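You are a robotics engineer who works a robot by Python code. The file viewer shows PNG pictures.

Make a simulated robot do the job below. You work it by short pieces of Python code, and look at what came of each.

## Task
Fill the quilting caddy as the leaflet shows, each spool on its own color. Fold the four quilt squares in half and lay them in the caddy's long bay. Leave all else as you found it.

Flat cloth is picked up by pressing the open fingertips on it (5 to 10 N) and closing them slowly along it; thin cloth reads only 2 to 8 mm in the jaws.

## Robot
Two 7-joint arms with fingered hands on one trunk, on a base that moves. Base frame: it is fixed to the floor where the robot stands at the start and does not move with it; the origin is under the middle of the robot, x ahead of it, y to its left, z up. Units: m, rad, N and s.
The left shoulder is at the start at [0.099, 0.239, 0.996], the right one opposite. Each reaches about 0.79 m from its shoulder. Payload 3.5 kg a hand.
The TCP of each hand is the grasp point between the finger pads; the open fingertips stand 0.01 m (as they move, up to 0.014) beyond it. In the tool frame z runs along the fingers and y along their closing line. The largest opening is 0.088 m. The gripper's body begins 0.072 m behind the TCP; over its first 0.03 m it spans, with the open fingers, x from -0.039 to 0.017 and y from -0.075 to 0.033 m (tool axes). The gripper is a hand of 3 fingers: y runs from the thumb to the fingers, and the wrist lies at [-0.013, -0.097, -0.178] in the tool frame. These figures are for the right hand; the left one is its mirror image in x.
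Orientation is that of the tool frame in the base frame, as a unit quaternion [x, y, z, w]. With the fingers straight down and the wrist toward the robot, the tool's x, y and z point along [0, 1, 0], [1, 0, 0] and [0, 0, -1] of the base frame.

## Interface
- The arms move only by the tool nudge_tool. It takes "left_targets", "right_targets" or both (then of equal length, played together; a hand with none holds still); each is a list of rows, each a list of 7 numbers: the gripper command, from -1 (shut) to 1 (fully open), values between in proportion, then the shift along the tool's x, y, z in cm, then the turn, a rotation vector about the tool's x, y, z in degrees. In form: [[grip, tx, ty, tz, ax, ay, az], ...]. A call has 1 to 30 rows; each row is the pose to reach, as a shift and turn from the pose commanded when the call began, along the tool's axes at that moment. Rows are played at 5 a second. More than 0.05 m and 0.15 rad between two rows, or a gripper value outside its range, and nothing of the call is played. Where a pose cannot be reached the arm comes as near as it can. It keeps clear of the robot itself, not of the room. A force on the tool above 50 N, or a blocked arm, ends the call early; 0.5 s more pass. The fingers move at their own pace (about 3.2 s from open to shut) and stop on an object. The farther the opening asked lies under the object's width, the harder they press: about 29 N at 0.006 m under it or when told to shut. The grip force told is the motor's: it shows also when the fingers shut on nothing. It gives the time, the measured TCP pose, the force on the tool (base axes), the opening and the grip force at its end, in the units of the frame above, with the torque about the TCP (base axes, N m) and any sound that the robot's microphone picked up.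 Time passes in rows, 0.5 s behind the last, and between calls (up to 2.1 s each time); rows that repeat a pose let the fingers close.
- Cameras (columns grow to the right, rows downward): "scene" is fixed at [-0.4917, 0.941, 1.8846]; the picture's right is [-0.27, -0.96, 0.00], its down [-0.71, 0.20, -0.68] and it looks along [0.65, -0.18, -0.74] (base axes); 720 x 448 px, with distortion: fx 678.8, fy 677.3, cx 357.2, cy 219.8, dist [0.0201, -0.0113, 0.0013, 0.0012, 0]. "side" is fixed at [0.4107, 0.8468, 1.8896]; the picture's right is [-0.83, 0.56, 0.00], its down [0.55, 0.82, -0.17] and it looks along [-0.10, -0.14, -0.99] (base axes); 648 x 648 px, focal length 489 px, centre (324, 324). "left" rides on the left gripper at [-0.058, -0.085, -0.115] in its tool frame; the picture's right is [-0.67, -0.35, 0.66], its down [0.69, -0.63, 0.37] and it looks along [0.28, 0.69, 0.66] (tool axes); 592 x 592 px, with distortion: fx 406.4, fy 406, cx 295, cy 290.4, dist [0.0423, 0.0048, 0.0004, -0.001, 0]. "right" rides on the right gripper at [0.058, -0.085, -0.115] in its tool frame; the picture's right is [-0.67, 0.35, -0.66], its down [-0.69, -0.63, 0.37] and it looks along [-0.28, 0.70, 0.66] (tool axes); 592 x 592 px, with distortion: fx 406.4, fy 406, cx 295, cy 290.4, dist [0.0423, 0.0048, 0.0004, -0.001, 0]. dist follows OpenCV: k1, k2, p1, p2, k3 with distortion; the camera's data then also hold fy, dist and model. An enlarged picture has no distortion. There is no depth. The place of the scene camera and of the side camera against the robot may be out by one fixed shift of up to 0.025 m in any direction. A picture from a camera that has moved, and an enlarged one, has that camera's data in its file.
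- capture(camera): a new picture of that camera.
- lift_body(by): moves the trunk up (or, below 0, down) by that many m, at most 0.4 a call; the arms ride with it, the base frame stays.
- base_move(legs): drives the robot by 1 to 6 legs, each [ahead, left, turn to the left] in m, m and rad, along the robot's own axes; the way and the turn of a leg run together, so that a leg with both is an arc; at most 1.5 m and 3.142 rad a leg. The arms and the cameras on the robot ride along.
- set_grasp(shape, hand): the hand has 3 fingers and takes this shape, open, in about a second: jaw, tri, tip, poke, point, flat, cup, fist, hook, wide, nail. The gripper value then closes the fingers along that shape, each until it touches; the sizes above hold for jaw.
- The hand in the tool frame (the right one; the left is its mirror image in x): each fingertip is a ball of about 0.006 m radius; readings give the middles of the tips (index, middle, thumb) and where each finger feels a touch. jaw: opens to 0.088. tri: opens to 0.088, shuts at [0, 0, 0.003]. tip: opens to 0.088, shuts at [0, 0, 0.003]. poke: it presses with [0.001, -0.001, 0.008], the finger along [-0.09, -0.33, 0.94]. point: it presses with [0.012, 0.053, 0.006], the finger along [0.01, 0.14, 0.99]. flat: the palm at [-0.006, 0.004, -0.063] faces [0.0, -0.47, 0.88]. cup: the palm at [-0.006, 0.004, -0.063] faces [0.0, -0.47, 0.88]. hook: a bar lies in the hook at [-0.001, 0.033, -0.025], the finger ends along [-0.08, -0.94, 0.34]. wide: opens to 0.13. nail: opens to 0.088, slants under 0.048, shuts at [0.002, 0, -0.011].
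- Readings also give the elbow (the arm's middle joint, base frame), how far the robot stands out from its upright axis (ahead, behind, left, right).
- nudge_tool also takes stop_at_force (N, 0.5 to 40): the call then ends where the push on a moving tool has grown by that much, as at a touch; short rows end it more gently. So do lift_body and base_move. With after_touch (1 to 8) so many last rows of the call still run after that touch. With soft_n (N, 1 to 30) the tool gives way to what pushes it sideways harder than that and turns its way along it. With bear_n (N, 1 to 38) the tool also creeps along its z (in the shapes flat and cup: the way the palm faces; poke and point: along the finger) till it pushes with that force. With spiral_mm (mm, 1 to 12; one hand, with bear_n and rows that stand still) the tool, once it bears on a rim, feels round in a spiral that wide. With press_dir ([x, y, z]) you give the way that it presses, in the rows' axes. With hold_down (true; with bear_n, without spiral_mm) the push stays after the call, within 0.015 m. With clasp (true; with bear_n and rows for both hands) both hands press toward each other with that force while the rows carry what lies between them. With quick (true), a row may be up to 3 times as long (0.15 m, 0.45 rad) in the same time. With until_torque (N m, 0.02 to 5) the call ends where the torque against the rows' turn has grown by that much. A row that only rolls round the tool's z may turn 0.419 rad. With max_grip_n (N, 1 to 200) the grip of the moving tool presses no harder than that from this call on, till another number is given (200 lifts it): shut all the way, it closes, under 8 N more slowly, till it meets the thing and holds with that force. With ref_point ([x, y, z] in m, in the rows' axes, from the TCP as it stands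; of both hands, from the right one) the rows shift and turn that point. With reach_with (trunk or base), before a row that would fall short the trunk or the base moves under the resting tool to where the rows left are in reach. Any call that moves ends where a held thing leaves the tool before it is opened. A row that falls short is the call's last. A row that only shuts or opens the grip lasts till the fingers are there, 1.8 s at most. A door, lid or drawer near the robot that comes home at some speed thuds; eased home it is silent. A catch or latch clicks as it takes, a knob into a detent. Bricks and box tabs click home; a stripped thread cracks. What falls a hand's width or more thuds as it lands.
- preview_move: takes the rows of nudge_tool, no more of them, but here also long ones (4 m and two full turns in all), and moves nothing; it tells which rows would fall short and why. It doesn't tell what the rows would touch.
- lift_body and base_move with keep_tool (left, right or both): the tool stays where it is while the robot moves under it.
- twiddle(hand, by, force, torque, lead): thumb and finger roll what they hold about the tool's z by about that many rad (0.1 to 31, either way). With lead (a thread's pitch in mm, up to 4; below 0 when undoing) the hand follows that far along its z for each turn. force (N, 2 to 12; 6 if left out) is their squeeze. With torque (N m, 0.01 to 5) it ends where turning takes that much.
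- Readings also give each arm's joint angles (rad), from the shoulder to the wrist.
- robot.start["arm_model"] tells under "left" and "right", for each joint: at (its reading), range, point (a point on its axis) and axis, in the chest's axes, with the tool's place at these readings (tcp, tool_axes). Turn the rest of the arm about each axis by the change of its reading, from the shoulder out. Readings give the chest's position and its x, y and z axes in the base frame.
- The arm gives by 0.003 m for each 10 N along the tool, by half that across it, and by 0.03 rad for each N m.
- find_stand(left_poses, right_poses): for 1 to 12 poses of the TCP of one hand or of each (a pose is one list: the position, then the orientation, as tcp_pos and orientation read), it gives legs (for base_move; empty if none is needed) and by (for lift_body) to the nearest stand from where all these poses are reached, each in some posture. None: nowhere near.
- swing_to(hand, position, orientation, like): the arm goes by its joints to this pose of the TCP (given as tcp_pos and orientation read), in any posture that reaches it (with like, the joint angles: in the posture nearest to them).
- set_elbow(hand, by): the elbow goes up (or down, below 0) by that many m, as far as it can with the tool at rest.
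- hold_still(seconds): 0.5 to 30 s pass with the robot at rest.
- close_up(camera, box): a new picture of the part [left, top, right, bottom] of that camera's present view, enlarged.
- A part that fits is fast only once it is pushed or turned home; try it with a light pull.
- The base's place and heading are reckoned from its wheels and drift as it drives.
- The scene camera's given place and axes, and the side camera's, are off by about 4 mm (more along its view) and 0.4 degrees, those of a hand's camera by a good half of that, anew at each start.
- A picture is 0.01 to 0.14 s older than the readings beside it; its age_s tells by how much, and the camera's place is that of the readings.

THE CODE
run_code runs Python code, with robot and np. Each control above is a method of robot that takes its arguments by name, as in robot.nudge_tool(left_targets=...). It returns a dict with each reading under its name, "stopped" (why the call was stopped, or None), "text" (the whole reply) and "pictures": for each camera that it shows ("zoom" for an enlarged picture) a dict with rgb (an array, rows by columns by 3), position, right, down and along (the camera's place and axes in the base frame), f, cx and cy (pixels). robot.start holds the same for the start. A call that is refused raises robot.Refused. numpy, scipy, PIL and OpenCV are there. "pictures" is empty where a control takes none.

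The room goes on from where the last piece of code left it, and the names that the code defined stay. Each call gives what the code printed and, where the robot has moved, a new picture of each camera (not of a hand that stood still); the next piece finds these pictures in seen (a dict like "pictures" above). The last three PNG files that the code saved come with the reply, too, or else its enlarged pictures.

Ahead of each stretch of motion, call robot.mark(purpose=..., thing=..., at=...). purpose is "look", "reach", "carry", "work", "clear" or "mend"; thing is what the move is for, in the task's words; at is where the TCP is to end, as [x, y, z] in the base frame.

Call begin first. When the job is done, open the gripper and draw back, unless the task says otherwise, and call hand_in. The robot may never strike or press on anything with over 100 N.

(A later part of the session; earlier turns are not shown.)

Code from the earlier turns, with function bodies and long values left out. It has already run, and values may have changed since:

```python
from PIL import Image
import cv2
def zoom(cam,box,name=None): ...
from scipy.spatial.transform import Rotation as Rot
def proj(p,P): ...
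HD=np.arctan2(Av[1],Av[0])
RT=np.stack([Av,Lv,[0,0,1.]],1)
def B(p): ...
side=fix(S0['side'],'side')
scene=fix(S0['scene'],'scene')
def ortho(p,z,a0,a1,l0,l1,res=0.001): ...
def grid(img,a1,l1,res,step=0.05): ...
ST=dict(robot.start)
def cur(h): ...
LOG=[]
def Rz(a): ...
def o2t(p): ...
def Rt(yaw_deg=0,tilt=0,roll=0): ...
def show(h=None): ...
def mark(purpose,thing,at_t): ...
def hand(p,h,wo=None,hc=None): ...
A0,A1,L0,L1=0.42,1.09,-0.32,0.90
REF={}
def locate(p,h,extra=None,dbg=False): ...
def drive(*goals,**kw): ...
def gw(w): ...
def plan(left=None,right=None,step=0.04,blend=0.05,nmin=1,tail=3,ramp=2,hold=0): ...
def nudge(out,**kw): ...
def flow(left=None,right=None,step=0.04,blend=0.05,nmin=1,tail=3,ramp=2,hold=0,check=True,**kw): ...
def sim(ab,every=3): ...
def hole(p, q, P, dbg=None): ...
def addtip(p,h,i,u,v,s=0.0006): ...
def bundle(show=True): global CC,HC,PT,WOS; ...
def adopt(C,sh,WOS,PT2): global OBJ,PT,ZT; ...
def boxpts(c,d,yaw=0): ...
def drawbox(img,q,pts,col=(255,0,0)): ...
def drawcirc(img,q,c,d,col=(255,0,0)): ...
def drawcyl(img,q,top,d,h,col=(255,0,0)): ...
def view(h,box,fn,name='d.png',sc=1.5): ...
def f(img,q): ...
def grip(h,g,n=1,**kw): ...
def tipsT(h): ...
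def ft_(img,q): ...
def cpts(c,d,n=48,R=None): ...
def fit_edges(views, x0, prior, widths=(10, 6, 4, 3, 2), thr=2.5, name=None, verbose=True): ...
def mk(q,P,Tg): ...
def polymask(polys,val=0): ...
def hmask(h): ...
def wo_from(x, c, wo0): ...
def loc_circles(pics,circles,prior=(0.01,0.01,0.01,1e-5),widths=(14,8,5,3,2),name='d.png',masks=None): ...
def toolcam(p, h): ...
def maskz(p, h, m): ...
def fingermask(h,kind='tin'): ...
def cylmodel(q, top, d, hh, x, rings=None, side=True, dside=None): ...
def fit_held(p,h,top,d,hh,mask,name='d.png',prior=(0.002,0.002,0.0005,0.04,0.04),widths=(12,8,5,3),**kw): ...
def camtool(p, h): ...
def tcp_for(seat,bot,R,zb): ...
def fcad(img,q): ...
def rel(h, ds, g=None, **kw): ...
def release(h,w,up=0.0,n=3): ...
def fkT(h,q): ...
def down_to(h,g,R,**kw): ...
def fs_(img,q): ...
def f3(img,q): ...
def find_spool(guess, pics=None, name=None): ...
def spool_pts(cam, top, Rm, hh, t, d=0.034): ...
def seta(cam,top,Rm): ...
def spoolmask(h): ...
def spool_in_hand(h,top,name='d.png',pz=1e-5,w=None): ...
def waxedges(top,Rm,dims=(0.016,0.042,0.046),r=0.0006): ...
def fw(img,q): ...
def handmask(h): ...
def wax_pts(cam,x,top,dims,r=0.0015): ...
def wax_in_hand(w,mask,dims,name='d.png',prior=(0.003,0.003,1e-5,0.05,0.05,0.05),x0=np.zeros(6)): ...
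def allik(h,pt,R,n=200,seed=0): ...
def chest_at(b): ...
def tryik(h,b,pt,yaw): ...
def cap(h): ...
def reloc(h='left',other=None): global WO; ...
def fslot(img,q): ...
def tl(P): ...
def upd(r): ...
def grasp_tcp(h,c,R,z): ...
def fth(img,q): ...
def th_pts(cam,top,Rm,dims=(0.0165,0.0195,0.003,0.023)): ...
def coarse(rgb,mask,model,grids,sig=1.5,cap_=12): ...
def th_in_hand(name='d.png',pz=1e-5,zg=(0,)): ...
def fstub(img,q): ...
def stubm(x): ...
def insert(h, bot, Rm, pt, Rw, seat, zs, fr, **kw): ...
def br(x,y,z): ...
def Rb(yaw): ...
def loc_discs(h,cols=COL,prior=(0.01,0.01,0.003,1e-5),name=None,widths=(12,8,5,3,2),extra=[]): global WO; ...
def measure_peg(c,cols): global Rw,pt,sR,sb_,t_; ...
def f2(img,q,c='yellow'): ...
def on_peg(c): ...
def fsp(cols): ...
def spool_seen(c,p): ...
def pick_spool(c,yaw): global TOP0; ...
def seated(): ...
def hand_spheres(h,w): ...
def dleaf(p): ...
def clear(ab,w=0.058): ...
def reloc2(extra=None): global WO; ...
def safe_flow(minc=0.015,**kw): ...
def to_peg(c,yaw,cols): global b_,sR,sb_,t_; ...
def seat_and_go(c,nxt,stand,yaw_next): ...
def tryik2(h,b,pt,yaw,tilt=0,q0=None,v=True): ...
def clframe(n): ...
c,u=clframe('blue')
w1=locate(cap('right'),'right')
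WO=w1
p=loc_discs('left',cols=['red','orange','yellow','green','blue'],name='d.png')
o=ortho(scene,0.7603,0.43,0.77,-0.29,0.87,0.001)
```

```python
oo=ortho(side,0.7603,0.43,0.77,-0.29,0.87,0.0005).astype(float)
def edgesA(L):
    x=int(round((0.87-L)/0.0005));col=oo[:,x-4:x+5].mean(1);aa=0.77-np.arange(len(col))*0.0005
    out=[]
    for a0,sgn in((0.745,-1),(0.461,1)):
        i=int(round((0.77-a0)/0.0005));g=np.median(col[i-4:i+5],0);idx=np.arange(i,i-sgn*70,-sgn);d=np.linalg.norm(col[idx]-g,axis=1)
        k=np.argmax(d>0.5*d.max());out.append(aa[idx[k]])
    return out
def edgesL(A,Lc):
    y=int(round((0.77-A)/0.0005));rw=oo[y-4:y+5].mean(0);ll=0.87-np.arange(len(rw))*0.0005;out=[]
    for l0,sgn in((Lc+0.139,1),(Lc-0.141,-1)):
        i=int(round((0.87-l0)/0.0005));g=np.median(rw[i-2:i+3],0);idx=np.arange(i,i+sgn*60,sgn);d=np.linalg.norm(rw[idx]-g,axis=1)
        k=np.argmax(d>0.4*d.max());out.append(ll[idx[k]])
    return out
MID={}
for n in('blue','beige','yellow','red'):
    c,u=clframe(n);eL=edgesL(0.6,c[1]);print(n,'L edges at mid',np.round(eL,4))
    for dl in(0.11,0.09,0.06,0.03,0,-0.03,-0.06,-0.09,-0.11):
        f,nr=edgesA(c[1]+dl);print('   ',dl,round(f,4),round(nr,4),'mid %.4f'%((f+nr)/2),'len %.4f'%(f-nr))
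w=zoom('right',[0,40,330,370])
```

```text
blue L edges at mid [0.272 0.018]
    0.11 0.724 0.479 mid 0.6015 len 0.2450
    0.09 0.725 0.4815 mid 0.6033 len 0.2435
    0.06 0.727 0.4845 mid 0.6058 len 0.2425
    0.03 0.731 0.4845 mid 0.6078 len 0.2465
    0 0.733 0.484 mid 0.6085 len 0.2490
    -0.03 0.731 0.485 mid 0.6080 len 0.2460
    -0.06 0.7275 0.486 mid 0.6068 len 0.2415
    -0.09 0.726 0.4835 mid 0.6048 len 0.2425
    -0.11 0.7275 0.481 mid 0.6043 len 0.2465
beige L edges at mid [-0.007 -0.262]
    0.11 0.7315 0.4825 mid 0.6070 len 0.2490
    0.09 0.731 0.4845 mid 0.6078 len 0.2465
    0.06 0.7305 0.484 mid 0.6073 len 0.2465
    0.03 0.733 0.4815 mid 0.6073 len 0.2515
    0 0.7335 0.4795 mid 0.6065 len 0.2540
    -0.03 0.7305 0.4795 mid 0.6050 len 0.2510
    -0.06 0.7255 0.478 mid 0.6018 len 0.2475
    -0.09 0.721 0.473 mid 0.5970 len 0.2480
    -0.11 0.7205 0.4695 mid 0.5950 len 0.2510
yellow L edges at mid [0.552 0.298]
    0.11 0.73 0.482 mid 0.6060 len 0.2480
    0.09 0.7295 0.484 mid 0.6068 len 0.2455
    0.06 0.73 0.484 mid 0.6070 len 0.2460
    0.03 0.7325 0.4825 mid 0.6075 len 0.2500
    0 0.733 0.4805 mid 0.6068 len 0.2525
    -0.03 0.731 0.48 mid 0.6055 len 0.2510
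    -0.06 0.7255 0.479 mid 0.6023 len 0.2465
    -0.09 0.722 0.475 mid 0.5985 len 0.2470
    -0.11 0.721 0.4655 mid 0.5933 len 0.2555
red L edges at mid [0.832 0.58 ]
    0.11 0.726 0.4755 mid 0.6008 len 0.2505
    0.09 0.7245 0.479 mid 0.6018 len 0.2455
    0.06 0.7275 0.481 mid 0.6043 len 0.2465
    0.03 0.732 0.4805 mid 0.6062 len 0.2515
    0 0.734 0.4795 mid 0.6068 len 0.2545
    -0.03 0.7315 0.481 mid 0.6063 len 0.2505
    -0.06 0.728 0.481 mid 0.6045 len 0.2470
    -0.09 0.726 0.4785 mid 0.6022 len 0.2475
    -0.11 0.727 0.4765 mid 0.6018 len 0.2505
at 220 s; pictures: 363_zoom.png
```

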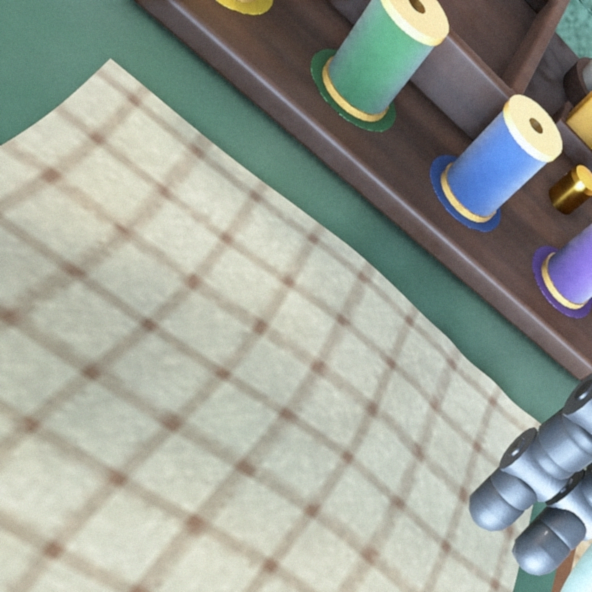

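```python
PIN={'blue':((0.6020,0.236),(0.6035,0.056)),'beige':((0.6060,-0.044),(0.5970,-0.224)),'yellow':((0.6050,0.516),(0.5980,0.336)),'red':((0.6010,0.797),(0.6015,0.617))}
def approach(n,w=0.05,zl=0.7735,via=0.83,dry=False,pre=None,**kw):
    (al,ll),(ar,lr)=PIN[n];y0=np.degrees(np.arctan2(-(al-ar),ll-lr))
    L=[([al,ll,via],Rt(y0-6),gw(w)),([al,ll,zl],Rt(y0-6))];R=[([ar,lr,via],Rt(y0+6),gw(w)),([ar,lr,zl],Rt(y0+6))]
    if pre:L=pre[0]+L;R=pre[1]+R
    if dry:
        out,ab=plan(L,R);print(robot.preview_move(**out)['text']);clear(ab);sim(ab);return
    mark('reach',n+' quilt square',[al,ll,zl]);return safe_flow(left=L,right=R,max_grip_n=200,**kw)
approach('blue',dry=True)
```

```text
every row is in reach
left fingertips at the last pose, as now bent (base frame): [[0.408, 0.52, 0.77], [0.402, 0.533, 0.77], [0.35, 0.499, 0.772]]
right fingertips at the last pose, as now bent (base frame): [[0.486, 0.375, 0.77], [0.495, 0.363, 0.77], [0.455, 0.345, 0.771]]
left leaflet clearance (np.float64(0.113), 3, 4) lowest elbow 0.99 end q [ 2.    1.14 -1.39  2.33  1.55 -1.72  2.15]
right leaflet clearance (np.float64(0.186), 9, 5) lowest elbow 1.01 end q [ 2.33  1.12 -1.76  2.32 -2.49  1.44 -1.82]
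left 0 [0.745 0.072 0.881] elbow [0.542 0.374 1.005] q [ 2.18  0.57 -1.21  1.32  1.7  -1.59  1.37] err 0.000
left 3 [0.682 0.145 0.859] elbow [0.528 0.459 1.013] q [ 2.15  0.86 -1.27  1.82  1.73 -1.68  1.74] err 0.000
left 6 [0.613 0.224 0.825] elbow [0.493 0.531 1.019] q [ 2.12  1.13 -1.34  2.25  1.73 -1.75  2.09] err 0.000
left 9 [0.602 0.236 0.774] elbow [0.493 0.542 0.989] q [ 2.    1.14 -1.39  2.33  1.55 -1.72  2.15] err 0.000
right 0 [ 0.544 -0.161  0.885] elbow [ 0.27  -0.381  1.013] q [ 2.58  2.03 -1.68  2.48 -2.2   1.71 -2.5 ] err 0.003
right 3 [ 0.57  -0.066  0.861] elbow [ 0.364 -0.34   1.06 ] q [ 2.54  1.65 -1.72  2.48 -2.24  1.57 -2.17] err 0.000
right 6 [0.599 0.039 0.826] elbow [ 0.458 -0.259  1.075] q [ 2.44  1.24 -1.71  2.33 -2.32  1.46 -1.96] err 0.000
right 9 [0.603 0.056 0.774] elbow [ 0.486 -0.236  1.052] q [ 2.33  1.12 -1.76  2.32 -2.49  1.44 -1.82] err 0.000
at 220 s; pictures: scene, side
```

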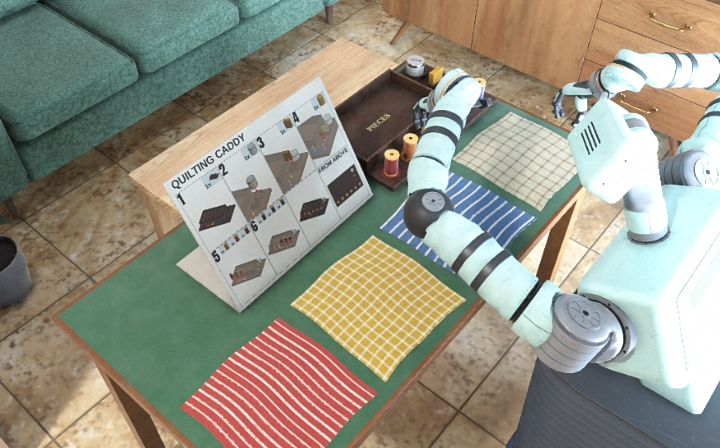

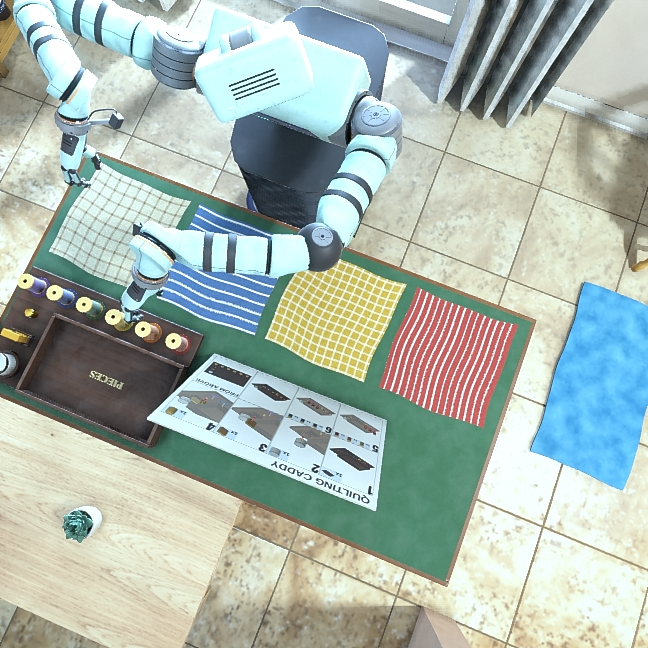

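```python
for h in('left','right'):
    p,R=cur(h);print(h,ST[h+'_grip_width'],ST[h+'_fingertips'])
    print(((np.array(ST[h+'_fingertips'])-p)@R).round(4))
print(Rt(0,10)[:,2]@Rz(WO[2]-HD).T, Rt(0,0,10)[:,2]@Rz(WO[2]-HD).T)
seen_=set()
for e in LOG:
    for h in('left','right'):
        if h+'_fingertips' in e and h+'_tcp_pos' in e:
            R=Rot.from_quat(e[h+'_orientation']).as_matrix();t=np.array(e[h+'_fingertips'])
            k=(h,round(e[h+'_grip_width'],3))
            if k in seen_ or e[h+'_grasp_force']>1:continue
            seen_.add(k)
            if np.abs(t).max()>0.2:t=(t-np.array(e[h+'_tcp_pos']))@R
            print(k,t.round(4).tolist())
```

```text
left 0.0472 [[-0.0051, 0.0302, 0.0047], [0.0086, 0.0297, 0.0045], [0.0004, -0.0307, 0.0016]]
[[-0.3277 -0.6646  0.8698]
 [-0.3303 -0.6512  0.87  ]
 [-0.3888 -0.6688  0.8718]]
right 0.03 [[0.0058, 0.0209, 0.0034], [-0.011, 0.0204, 0.0028], [0.0004, -0.0214, 0.0014]]
[[ 0.0812 -0.5356  0.8842]
 [ 0.0866 -0.5514  0.8848]
 [ 0.0435 -0.5555  0.886 ]]
[ 0.1736  0.     -0.9848] [ 0.      0.1736 -0.9848]
('left', 0.088) [[-0.0044, 0.0494, 0.002], [0.0096, 0.0497, 0.0028], [0.0002, -0.0508, 0.0008]]
('right', 0.088) [[0.0043, 0.049, 0.0017], [-0.0084, 0.0504, 0.0033], [-0.0005, -0.0503, 0.0018]]
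('left', 0.068) [[-0.0044, 0.039, 0.0037], [0.0096, 0.0401, 0.0019], [-0.0001, -0.0406, 0.0032]]
('right', 0.027) [[0.0046, 0.0202, 0.0027], [-0.0093, 0.0203, 0.0031], [0.001, -0.0208, 0.0029]]
('right', 0.068) [[0.0055, 0.0405, 0.003], [-0.0091, 0.0398, 0.0032], [-0.0001, -0.0401, 0.0033]]
('right', 0.064) [[0.0045, 0.0364, 0.004], [-0.0103, 0.0373, 0.0036], [0.0004, -0.0386, 0.0032]]
('left', 0.046) [[-0.0053, 0.0289, 0.003], [0.0083, 0.0288, 0.0041], [0.0007, -0.0296, 0.0023]]
('right', 0.032) [[0.005, 0.0224, 0.0045], [-0.0091, 0.0218, 0.0028], [0.0005, -0.023, 0.0008]]
('left', 0.058) [[-0.0052, 0.0353, 0.0031], [0.0089, 0.0364, 0.0032], [0.0003, -0.0356, 0.0022]]
('right', 0.035) [[0.0045, 0.0245, 0.0041], [-0.0101, 0.0242, 0.003], [-0.0006, -0.0246, 0.002]]
('right', 0.019) [[0.005, 0.0165, 0.0042], [-0.0085, 0.0177, 0.0032], [-0.0008, -0.0175, 0.0031]]
('right', 0.026) [[0.0052, 0.021, 0.0038], [-0.0098, 0.0221, 0.0039], [0.0002, -0.0221, 0.0035]]
('right', 0.031) [[0.0048, 0.0244, 0.0039], [-0.0103, 0.0232, 0.0033], [-0.0003, -0.024, 0.0035]]
('right', 0.03) [[0.0058, 0.0209, 0.0034], [-0.011, 0.0204, 0.0028], [0.0, -0.0218, 0.0021]]
('left', 0.048) [[-0.0053, 0.0296, 0.0038], [0.0105, 0.03, 0.0028], [0.0004, -0.0294, 0.0018]]
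('left', 0.056) [[-0.0058, 0.0349, 0.0027], [0.0103, 0.0346, 0.0028], [0.0008, -0.0346, 0.0026]]
('left', 0.057) [[-0.0049, 0.0337, 0.0043], [0.0093, 0.0347, 0.0027], [-0.0001, -0.0352, 0.0037]]
('left', 0.049) [[-0.0049, 0.0304, 0.0038], [0.0093, 0.0302, 0.0025], [0.0002, -0.0314, 0.002]]
('left', 0.047) [[-0.0051, 0.0302, 0.0047], [0.0086, 0.0297, 0.0045], [0.0004, -0.0307, 0.0016]]
at 220 s; pictures: none, as the robot has not moved
```

```python
def approach(n,w=0.05,zl=0.7735,via=0.83,dry=False,pre=None,tilt=1.0,**kw):
    (al,ll),(ar,lr)=PIN[n];y0=np.degrees(np.arctan2(-(al-ar),ll-lr))
    L=[([al,ll,via],Rt(y0-6,tilt),gw(w)),([al,ll,zl],Rt(y0-6,tilt))];R=[([ar,lr,via],Rt(y0+6,tilt),gw(w)),([ar,lr,zl],Rt(y0+6,tilt))]
    if pre:L=pre[0]+L;R=pre[1]+R
    if dry:
        out,ab=plan(L,R);print(robot.preview_move(**out)['text'].split('\n')[0]);clear(ab);sim(ab);return
    mark('reach',n+' quilt square',[al,ll,zl]);return safe_flow(left=L,right=R,max_grip_n=200,**kw)
r=approach('blue',w=0.052)
print(ST['left_fingertips'],ST['right_fingertips'])
```

```text
left leaflet clearance (np.float64(0.113), 3, 4) lowest elbow 0.99 end q [ 2.    1.14 -1.39  2.34  1.53 -1.72  2.16]
right leaflet clearance (np.float64(0.186), 9, 5) lowest elbow 1.01 end q [ 2.33  1.12 -1.77  2.33 -2.51  1.45 -1.8 ]
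rows 10
t 222.5 stopped None base [0.0784 0.1459] -0.19 chest [0.186 0.146 0.935]
left [0.6014 0.2379 0.7739] yaw -5.6 zaxis [ 0.016 -0.005 -1.   ] w 0.0519 gf 0.1 F [-2.3  0.6  1.5] elbow [0.49  0.546 0.991] q [ 2.02  1.14 -1.4   2.35  1.55 -1.73  2.18]
right [0.6028 0.0572 0.7739] yaw 6.2 zaxis [ 0.015  0.002 -1.   ] w 0.0507 gf 0.1 F [1.8 0.2 0.9] elbow [ 0.483 -0.237  1.05 ] q [ 2.31  1.14 -1.73  2.35 -2.52  1.48 -1.82]
[[-0.0045, 0.0318, 0.0043], [0.0088, 0.0326, 0.0041], [-0.0002, -0.0339, 0.0023]] [[0.0054, 0.0321, 0.0031], [-0.0098, 0.0319, 0.0039], [-0.0002, -0.0328, 0.0017]]
at 223 s; pictures: scene, right, left, side
```

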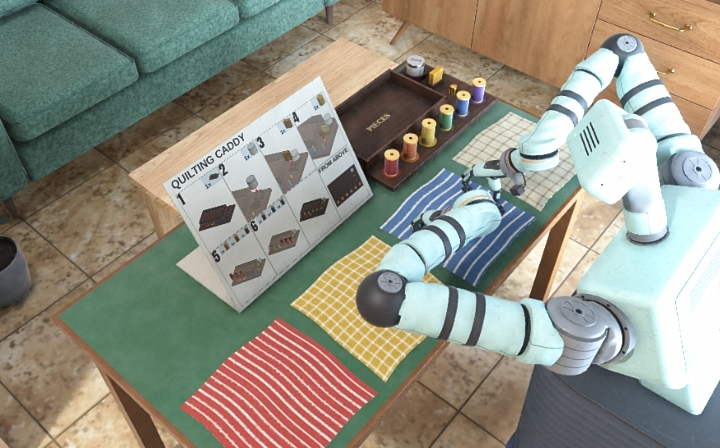

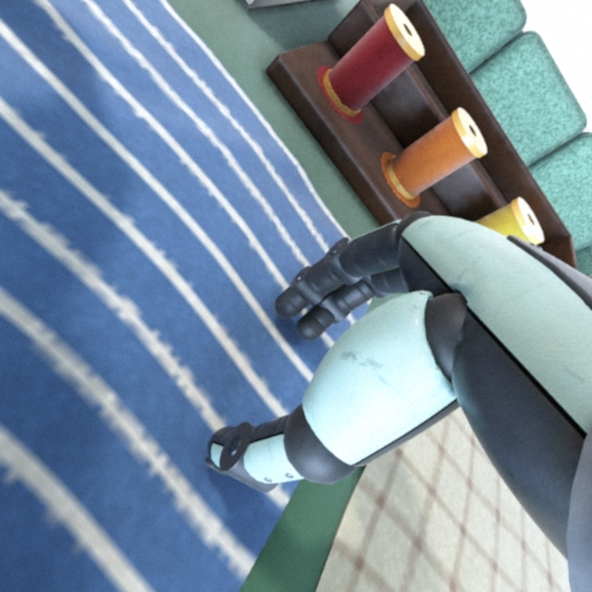

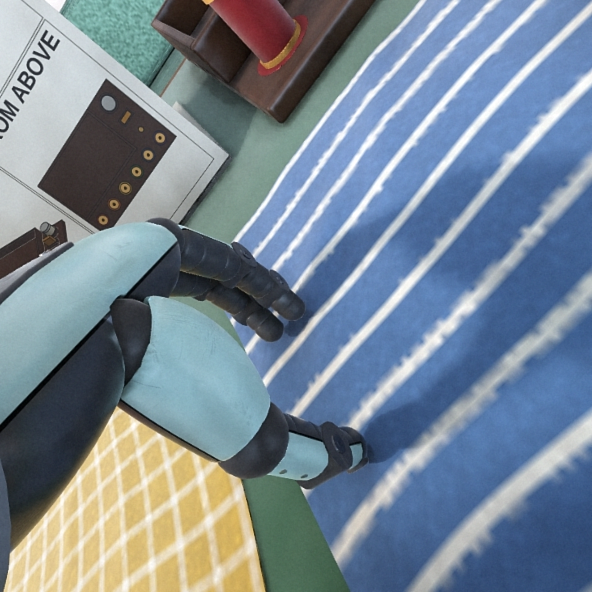

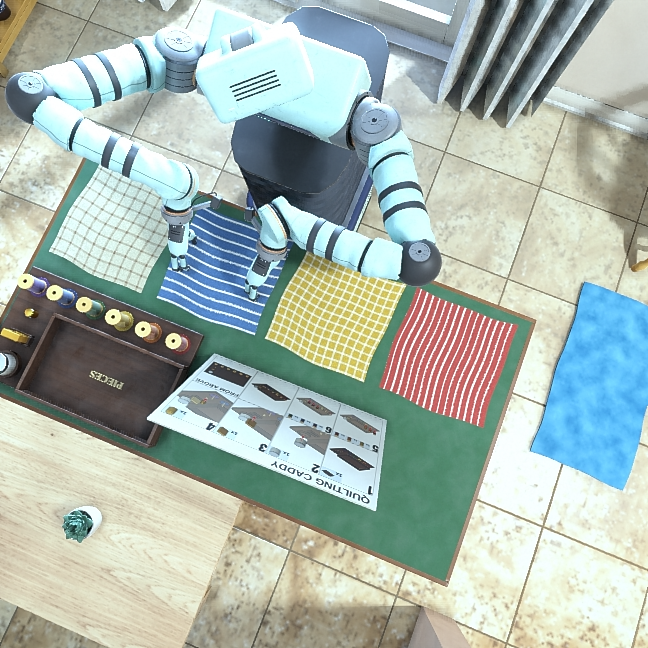

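```python
_=locate(cap('left'),'left');_=locate(cap('right'),'right')
def pinch(n,w=0.052,f=7,pre=6):
    p=o2t(cur('left')[0]);mark('work',n+' quilt square',[p[0],p[1],0.769])
    ws=[w]*pre+list(np.arange(w-0.0035,0.011,-0.0035))+[0.006,0,0,0]
    rows=[[gw(x),0,0,0,0,0,0] for x in ws];print(len(rows))
    r=nudge({'left_targets':rows,'right_targets':rows},bear_n=f);show();print(r['text']);return r
r=pinch('blue')
```

```text
left corr 0.93 n 9638 at [0.643 0.187] shift vs WO mm [-0.3 -0.3] dth deg -0.17
right corr 0.95 n 9167 at [0.646 0.103] shift vs WO mm [-1.  -0.3] dth deg 0.08
21
{'stopped in row 8 (right hand)': 'the held thing left the tool; the commanded pose is now the measured one'}
t 225.8 stopped stopped in row 8 (right hand): the held thing left the tool; the commanded pose is now the measured one base [0.0784 0.1459] -0.19 chest [0.186 0.146 0.935]
left [0.6023 0.2374 0.7701] yaw -5.6 zaxis [ 0.016 -0.005 -1.   ] w 0.048 gf 0.1 F [-2.   1.3  2.8] elbow [0.491 0.545 0.988] q [ 2.01  1.14 -1.4   2.35  1.54 -1.73  2.17]
right [0.6025 0.0572 0.7707] yaw 6.2 zaxis [ 0.011  0.005 -1.   ] w 0.0402 gf 0.0 F [2.9 1.5 0.6] elbow [ 0.484 -0.237  1.048] q [ 2.3   1.14 -1.73  2.34 -2.52  1.48 -1.82]
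time: 225.8
left_tcp_pos: [0.3784, 0.5133, 0.7701]
left_orientation: [0.535, 0.845, 0.006, 0.006]
left_ft_force: [-2.4, 0.0, 2.8]
left_mean force: [-1.48, -0.49, 5.18]
left_torque: [0.04, -0.14, -0.21]
left_grip_width: 0.048
left_grasp_force: 0.1
left_shape: jaw
left_fingertips: [[-0.0049, 0.0291, 0.0032], [0.0093, 0.0297, 0.0028], [0.0, -0.0344, 0.002]]
left_joint angles: [2.007, 1.136, -1.396, 2.346, 1.536, -1.73, 2.175]
left_elbow: [0.125, 0.72, 0.988]
right_tcp_pos: [0.4713, 0.3589, 0.7707]
right_orientation: [0.445, 0.896, 0.006, 0.001]
right_ft_force: [1.6, 2.9, 0.6]
right_mean force: [1.27, 2.16, 5.61]
right_torque: [-0.15, -0.11, 0.03]
right_grip_width: 0.0402
right_grasp_force: 0.0
right_shape: jaw
right_fingertips: [[0.0053, 0.0261, 0.0047], [-0.0102, 0.0299, 0.0036], [0.0001, -0.0271, 0.0015]]
right_joint angles: [2.304, 1.138, -1.733, 2.342, -2.524, 1.475, -1.815]
right_elbow: [0.521, 0.046, 1.048]
left joints allow a turn about the tool's z of: [2.443, -1.571]
right joints allow a turn about the tool's z of: [5.585, -0.873]
trunk travel left (down, up): [-0.04, 0.414]
robot x, y, heading: [-0.0238, 0.1653, 0.537]
stands out: [0.58, 0.26, 0.46, 0.45]
chest position: [0.0685, 0.2209, 0.9347]
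chest axes: [[0.7699, 0.464, -0.4382], [-0.5163, 0.8564, -0.0001], [0.3752, 0.2263, 0.8989]]
stopped in row 8 (right hand): the held thing left the tool; the commanded pose is now the measured one
at 226 s; pictures: scene, right, left, side
```

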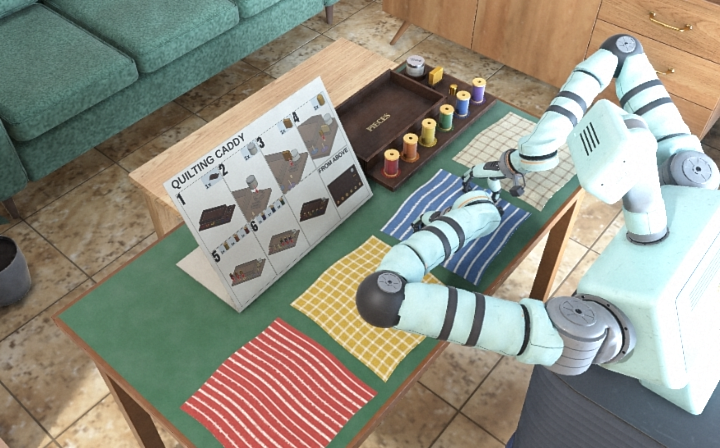

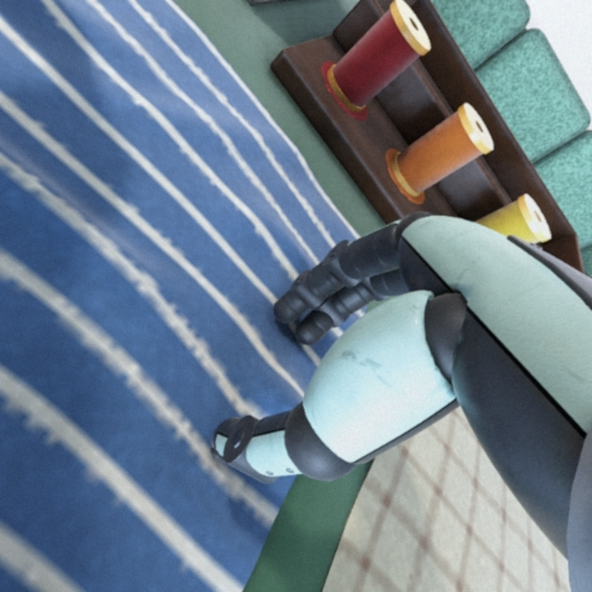

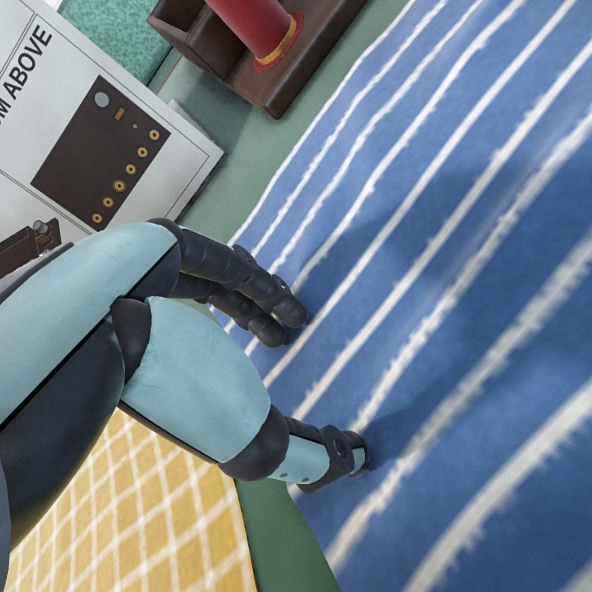

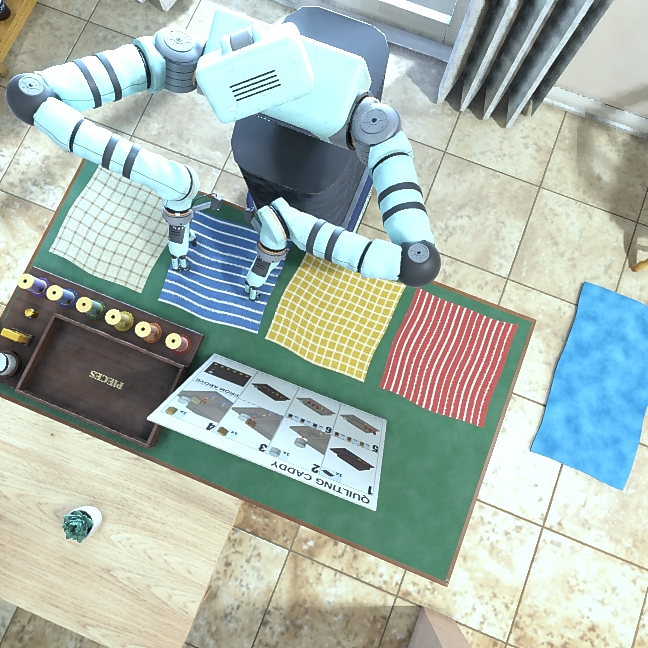

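```python
rl=[[gw(0.048),0,0,0,0,0,0]]*4+[[-1,0,0,0,0,0,0]]*3
rr=[[gw(0.041),0,0,0,0,0,0]]*4+[[-1,0,0,0,0,0,0]]*3
r=nudge({'left_targets':rl,'right_targets':rr},bear_n=7);show()
print({k:v for k,v in r.items() if 'touch' in k or 'mean' in k or 'fingertips' in k})
```

```text
{'stopped in row 2 (right hand)': 'the held thing left the tool; the commanded pose is now the measured one'}
t 228.6 stopped stopped in row 2 (right hand): the held thing left the tool; the commanded pose is now the measured one base [0.0784 0.1459] -0.19 chest [0.186 0.146 0.935]
left [0.6011 0.2374 0.7702] yaw -5.6 zaxis [ 0.013 -0.004 -1.   ] w 0.0456 gf 0.1 F [-2.3  0.8  2.5] elbow [0.491 0.545 0.989] q [ 2.01  1.14 -1.4   2.35  1.54 -1.73  2.18]
right [0.6029 0.0571 0.7705] yaw 6.2 zaxis [ 0.011  0.005 -1.   ] w 0.0402 gf 0.1 F [3.2 1.  4. ] elbow [ 0.484 -0.237  1.048] q [ 2.3   1.14 -1.73  2.34 -2.52  1.47 -1.82]
{'left_mean force': [-1.81, 0.35, 4.95], 'left_fingertips': [[-0.0053, 0.029, 0.0042], [0.0093, 0.0281, 0.0022], [0.0003, -0.0298, 0.0019]], 'right_mean force': [1.78, 2.55, 2.5], 'right_fingertips': [[0.0043, 0.0296, 0.0042], [-0.0083, 0.026, 0.0033], [-0.0003, -0.0252, 0.0015]]}
at 229 s; pictures: scene, right, side
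```

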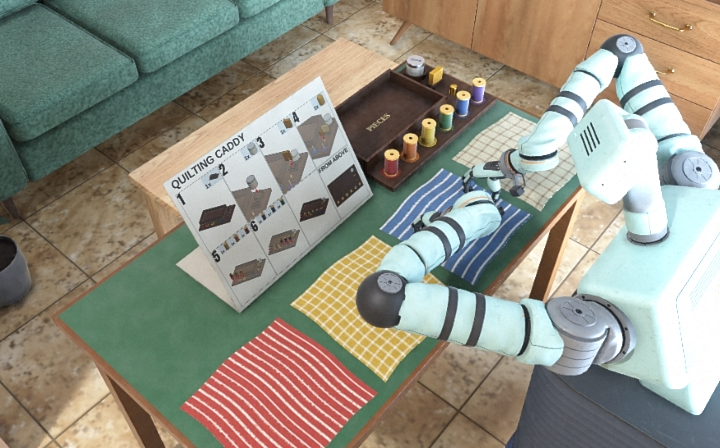

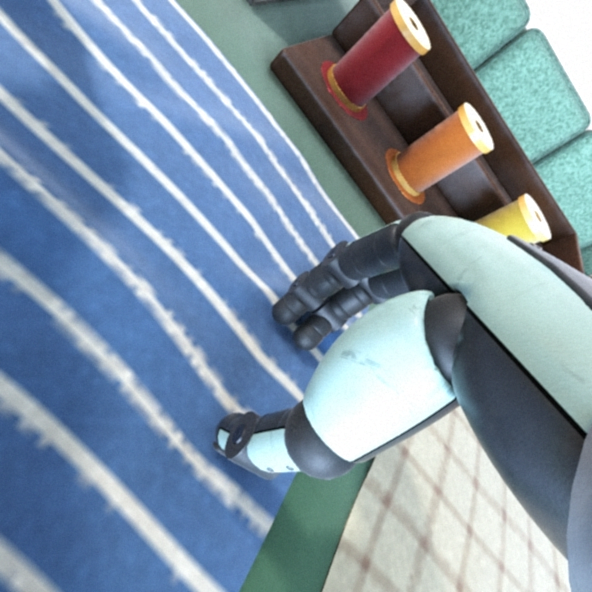

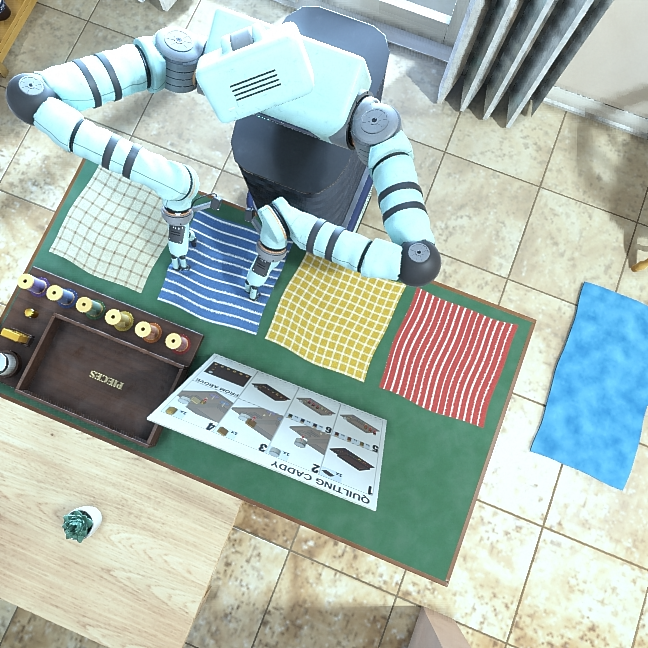

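```python
rl=[[-1,0,0,0.2,0,0,0]]*8
rr=[[-1,0,0,0.16,0,0,0]]*8
r=nudge({'left_targets':rl,'right_targets':rr});show()
print({k:v for k,v in r.items() if 'touch' in k or 'mean' in k or 'fingertips' in k})
```

```text
t 230.9 stopped None base [0.0784 0.1459] -0.19 chest [0.184 0.146 0.935]
left [0.6015 0.2374 0.7707] yaw -5.6 zaxis [ 0.013 -0.004 -1.   ] w 0.0074 gf 14.2 F [-2.3  0.7  8.1] elbow [0.491 0.545 0.988] q [ 2.    1.14 -1.4   2.34  1.54 -1.73  2.17]
right [0.6027 0.0571 0.7709] yaw 6.2 zaxis [ 0.008  0.005 -1.   ] w 0.0066 gf 10.1 F [2.5 1.1 9.2] elbow [ 0.484 -0.237  1.047] q [ 2.3   1.14 -1.73  2.34 -2.52  1.47 -1.82]
{'left_mean force': [-3.4, -1.47, 7.64], 'left_fingertips': [[-0.006, 0.0016, 0.0017], [0.0086, -0.0004, 0.0041], [0.0001, -0.027, 0.0028]], 'right_mean force': [0.68, 1.65, 8.07], 'right_fingertips': [[0.0056, 0.0013, 0.0028], [-0.0093, -0.0008, 0.0037], [-0.0005, -0.024, 0.0031]]}
at 231 s; pictures: scene, right, left, side
```

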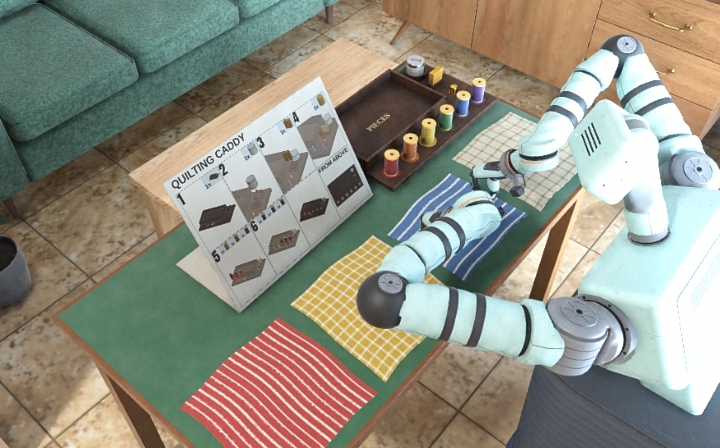

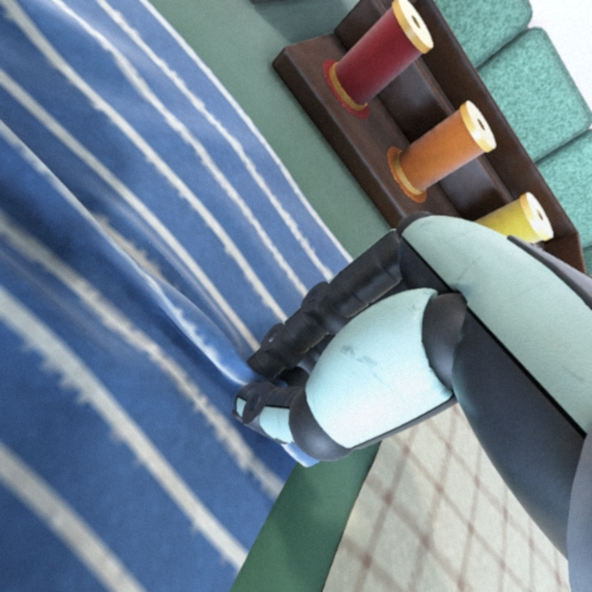

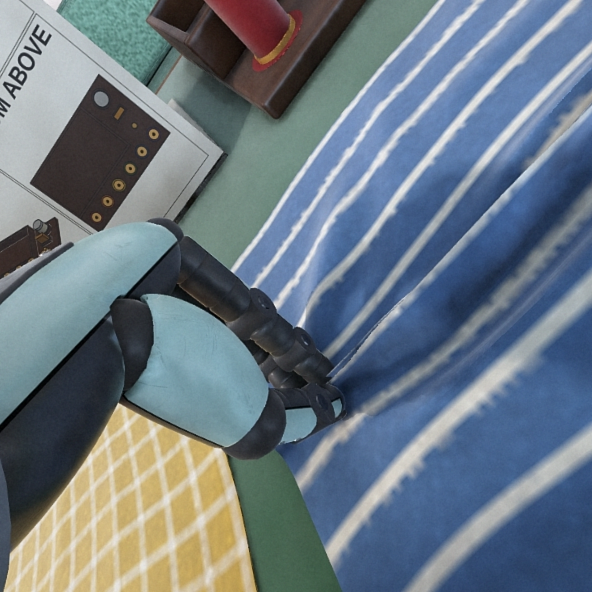

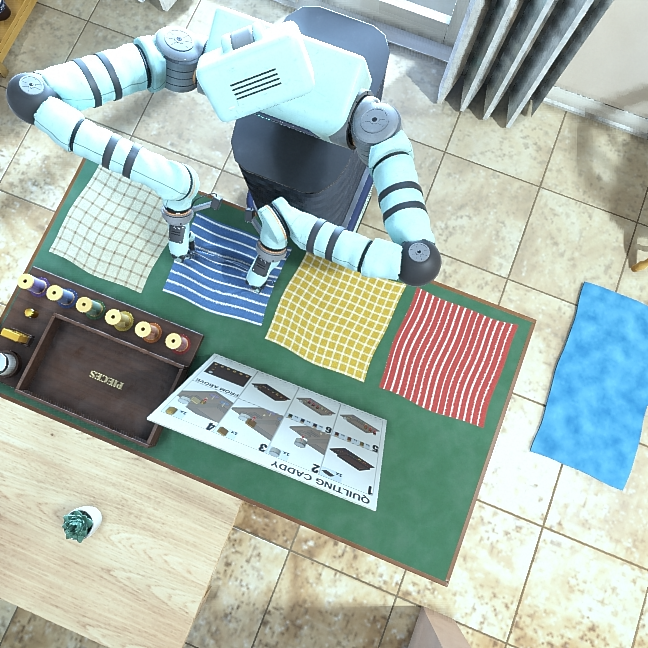

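```python
w=zoom('left',[220,280,420,480]);w=zoom('right',[160,290,360,490]);w=zoom('side',[140,190,310,360])
r=robot.capture(camera='side');print({k:v for k,v in r.items() if k not in('pictures','text')})
```

```text
{'stopped': None, 'taken': ''}
at 232 s; pictures: 377_zoom.png, 378_zoom.png, 379_zoom.png
```

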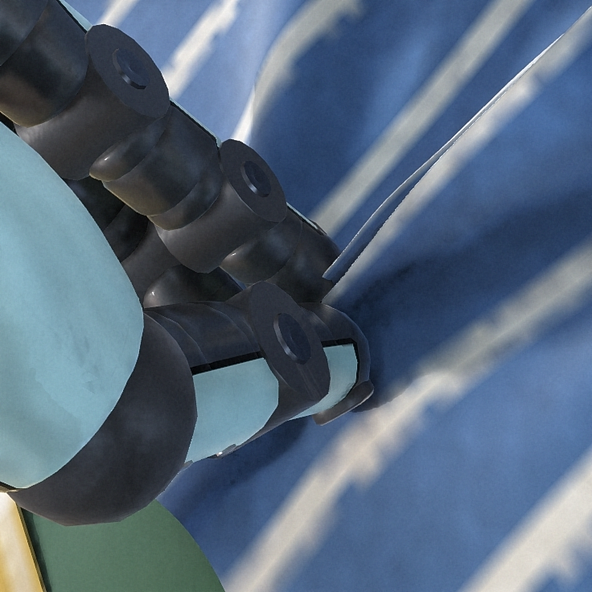

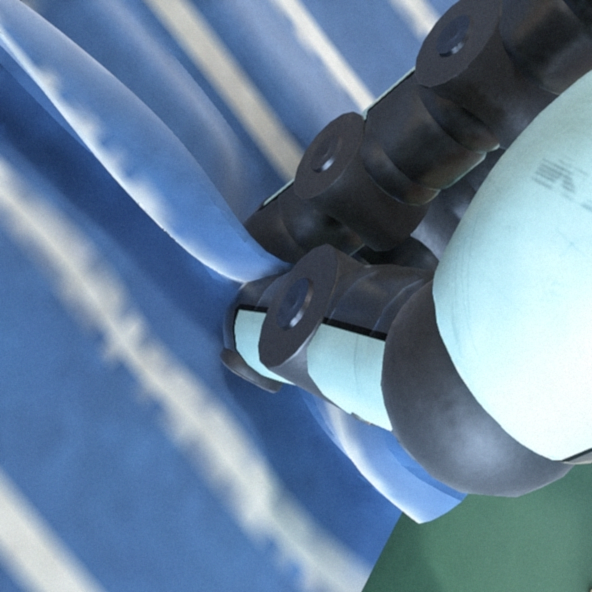

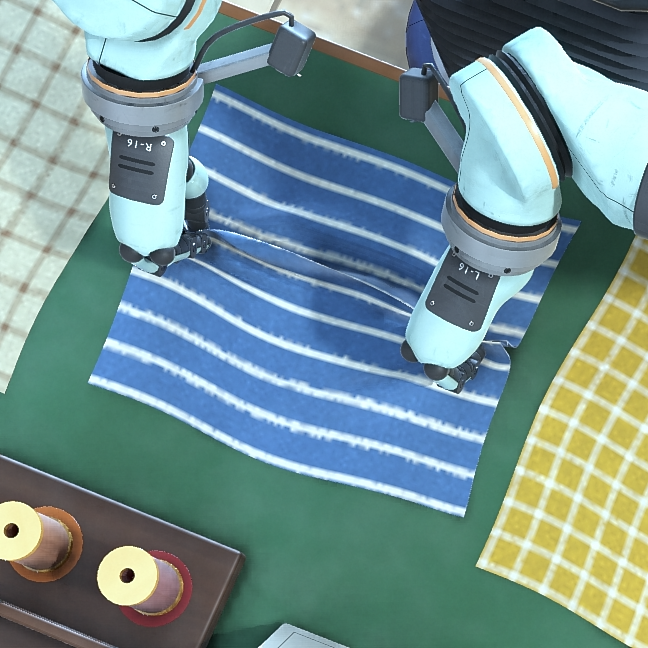

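```python
def rel2(dl,dr=None,g=-1,**kw):
    dr=dl if dr is None else dr;out={}
    for h,ds in(('left',dl),('right',dr)):
        p,R=cur(h);Rw=RT.T@Rz(WO[2])@R
        out[h+'_targets']=[[float(g if np.isscalar(g) else g[i])]+list(map(float,Rw.T@np.array(d)*100))+[0,0,0] for i,d in enumerate(ds)]
    r=nudge(out,**kw);show();print({k:v for k,v in r.items() if 'touch' in k or 'fingertips' in k});return r
def lift(n,top=0.965):
    p=o2t(cur('left')[0]);mark('carry',n+' quilt square',[p[0],p[1],top]);H=top-0.768
    zs=[0.0015,0.003,0.005,0.009,0.017,0.03,0.048,0.07,0.093,0.117,0.141,0.164,0.183,H]
    return rel2([[0,0,z] for z in zs])
r=lift('blue')
```

```text
t 235.5 stopped None base [0.0784 0.1459] -0.19 chest [0.186 0.146 0.935]
left [0.6016 0.237  0.9653] yaw -5.5 zaxis [ 0.017 -0.003 -1.   ] w 0.0 gf 28.6 F [-1.7  1.8  0. ] elbow [0.452 0.538 1.09 ] q [ 2.45  1.21 -1.25  2.09  2.16 -1.9   1.96]
right [0.6025 0.057  0.9647] yaw 6.2 zaxis [ 0.011  0.002 -1.   ] w 0.0 gf 28.6 F [ 1.1 -0.3  0.7] elbow [ 0.428 -0.245  1.123] q [ 2.67  1.23 -1.54  2.09 -2.02  1.68 -2.31]
{'left_fingertips': [[-0.0052, -0.0022, 0.0025], [0.0088, -0.0051, 0.0021], [-0.0009, -0.0137, 0.0017]], 'right_fingertips': [[0.0048, -0.0039, 0.0014], [-0.0096, -0.0042, 0.0022], [-0.0011, -0.0109, 0.0019]]}
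at 236 s; pictures: scene, right, left, side
```

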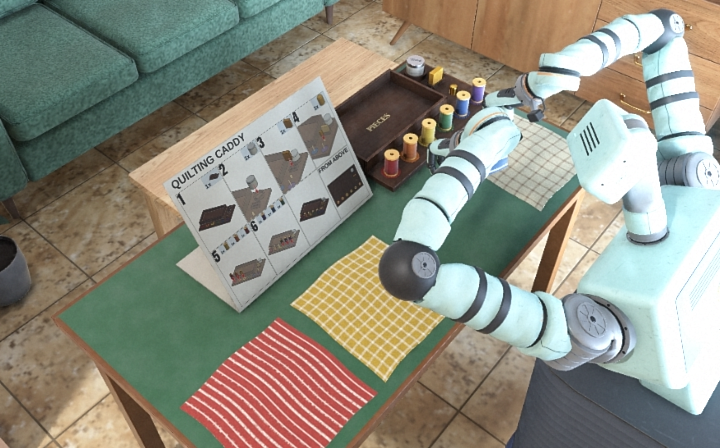

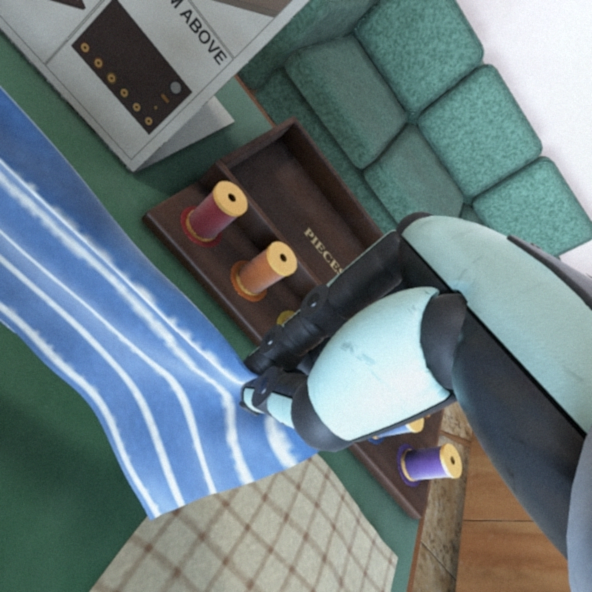

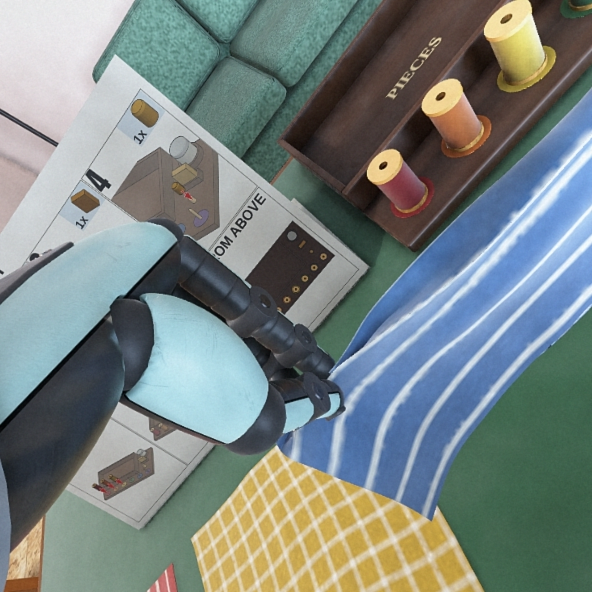

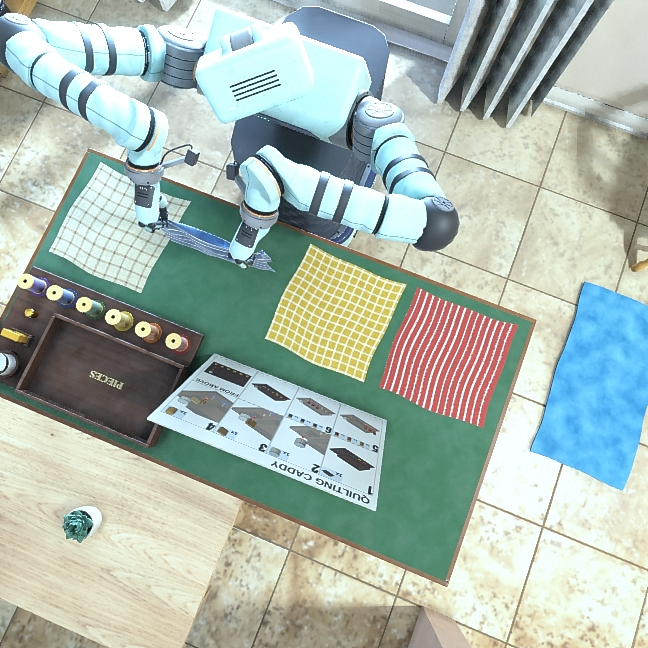

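```python
ws=zoom('side',[135,175,295,335]);pl=cap('left');pr=cap('right')
ql=hand(pl,'left');qr=hand(pr,'right')
ims=[]
for q in(ql,qr):
    # vertical plane ortho at A=0.594
    ll=np.arange(0.32,-0.03,-0.0005);zz=np.arange(0.99,0.80,-0.0005);Lg,Zg=np.meshgrid(ll,zz)
    P=B(np.stack([np.full(Lg.size,0.590),Lg.ravel(),Zg.ravel()],1));uv=proj(q,P).astype(np.float32)
    im=cv2.remap(q['rgb'] if 'rgb' in q else None,uv[:,0].reshape(Lg.shape),uv[:,1].reshape(Lg.shape),cv2.INTER_CUBIC)
    for z in np.arange(0.82,0.99,0.02):cv2.putText(im,'%.2f-'%z,(0,int((0.99-z)/0.0005)+4),0,0.4,(255,0,255),1)
    ims.append(im)
Image.fromarray(np.vstack(ims)).save('h.png')
Image.fromarray(ws['rgb']).save('s.png')
```

```text
at 240 s; pictures: h.png, s.png
```

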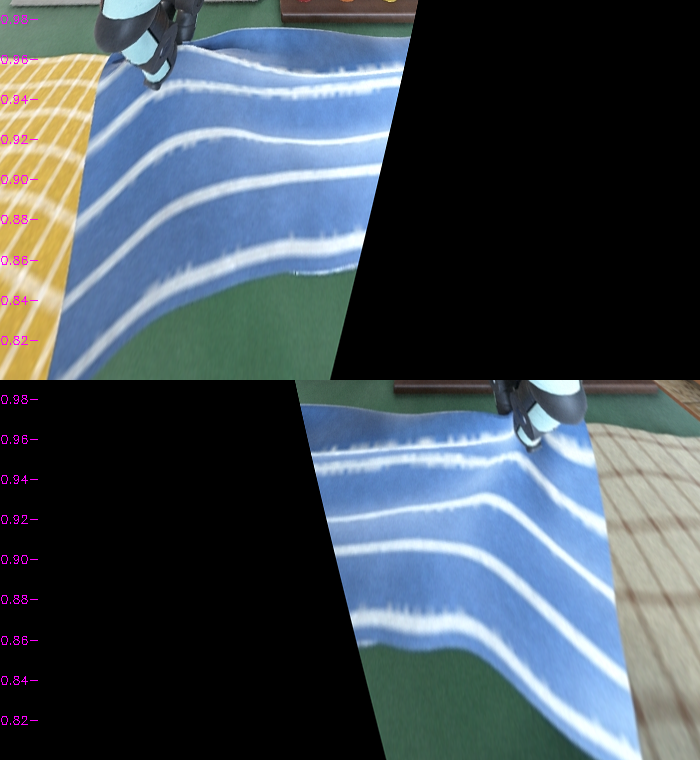

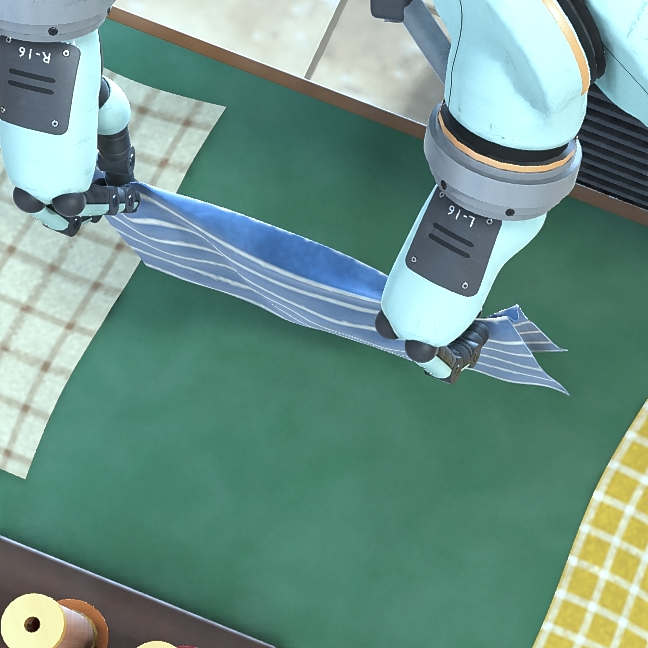

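```python
mark('carry','blue quilt square',[0.985,0.0975,0.79])
r=drive((0.188,0.005,0))
print(ST['left_fingertips'],ST['right_fingertips'])
```

```text
t 242.7 stopped None base [0.1935 0.0048] 0.21 chest [0.295 0.007 0.935]
left [0.7102 0.0985 0.9657] yaw -5.5 zaxis [ 0.017 -0.003 -1.   ] w 0.0 gf 29.0 F [-1.4 -0.4  2. ] elbow [0.561 0.399 1.091] q [ 2.45  1.21 -1.25  2.09  2.17 -1.9   1.96]
right [ 0.7118 -0.0812  0.9648] yaw 6.3 zaxis [ 0.011  0.002 -1.   ] w 0.0 gf 29.1 F [1.4 1.9 1.2] elbow [ 0.538 -0.383  1.124] q [ 2.67  1.23 -1.54  2.09 -2.02  1.68 -2.31]
[[-0.0052, -0.0022, 0.0025], [0.0088, -0.0051, 0.0021], [-0.0009, -0.0137, 0.0017]] [[0.0048, -0.0039, 0.0014], [-0.0096, -0.0042, 0.0022], [-0.0009, -0.0099, 0.0017]]
at 243 s; pictures: scene, right, left, side
```

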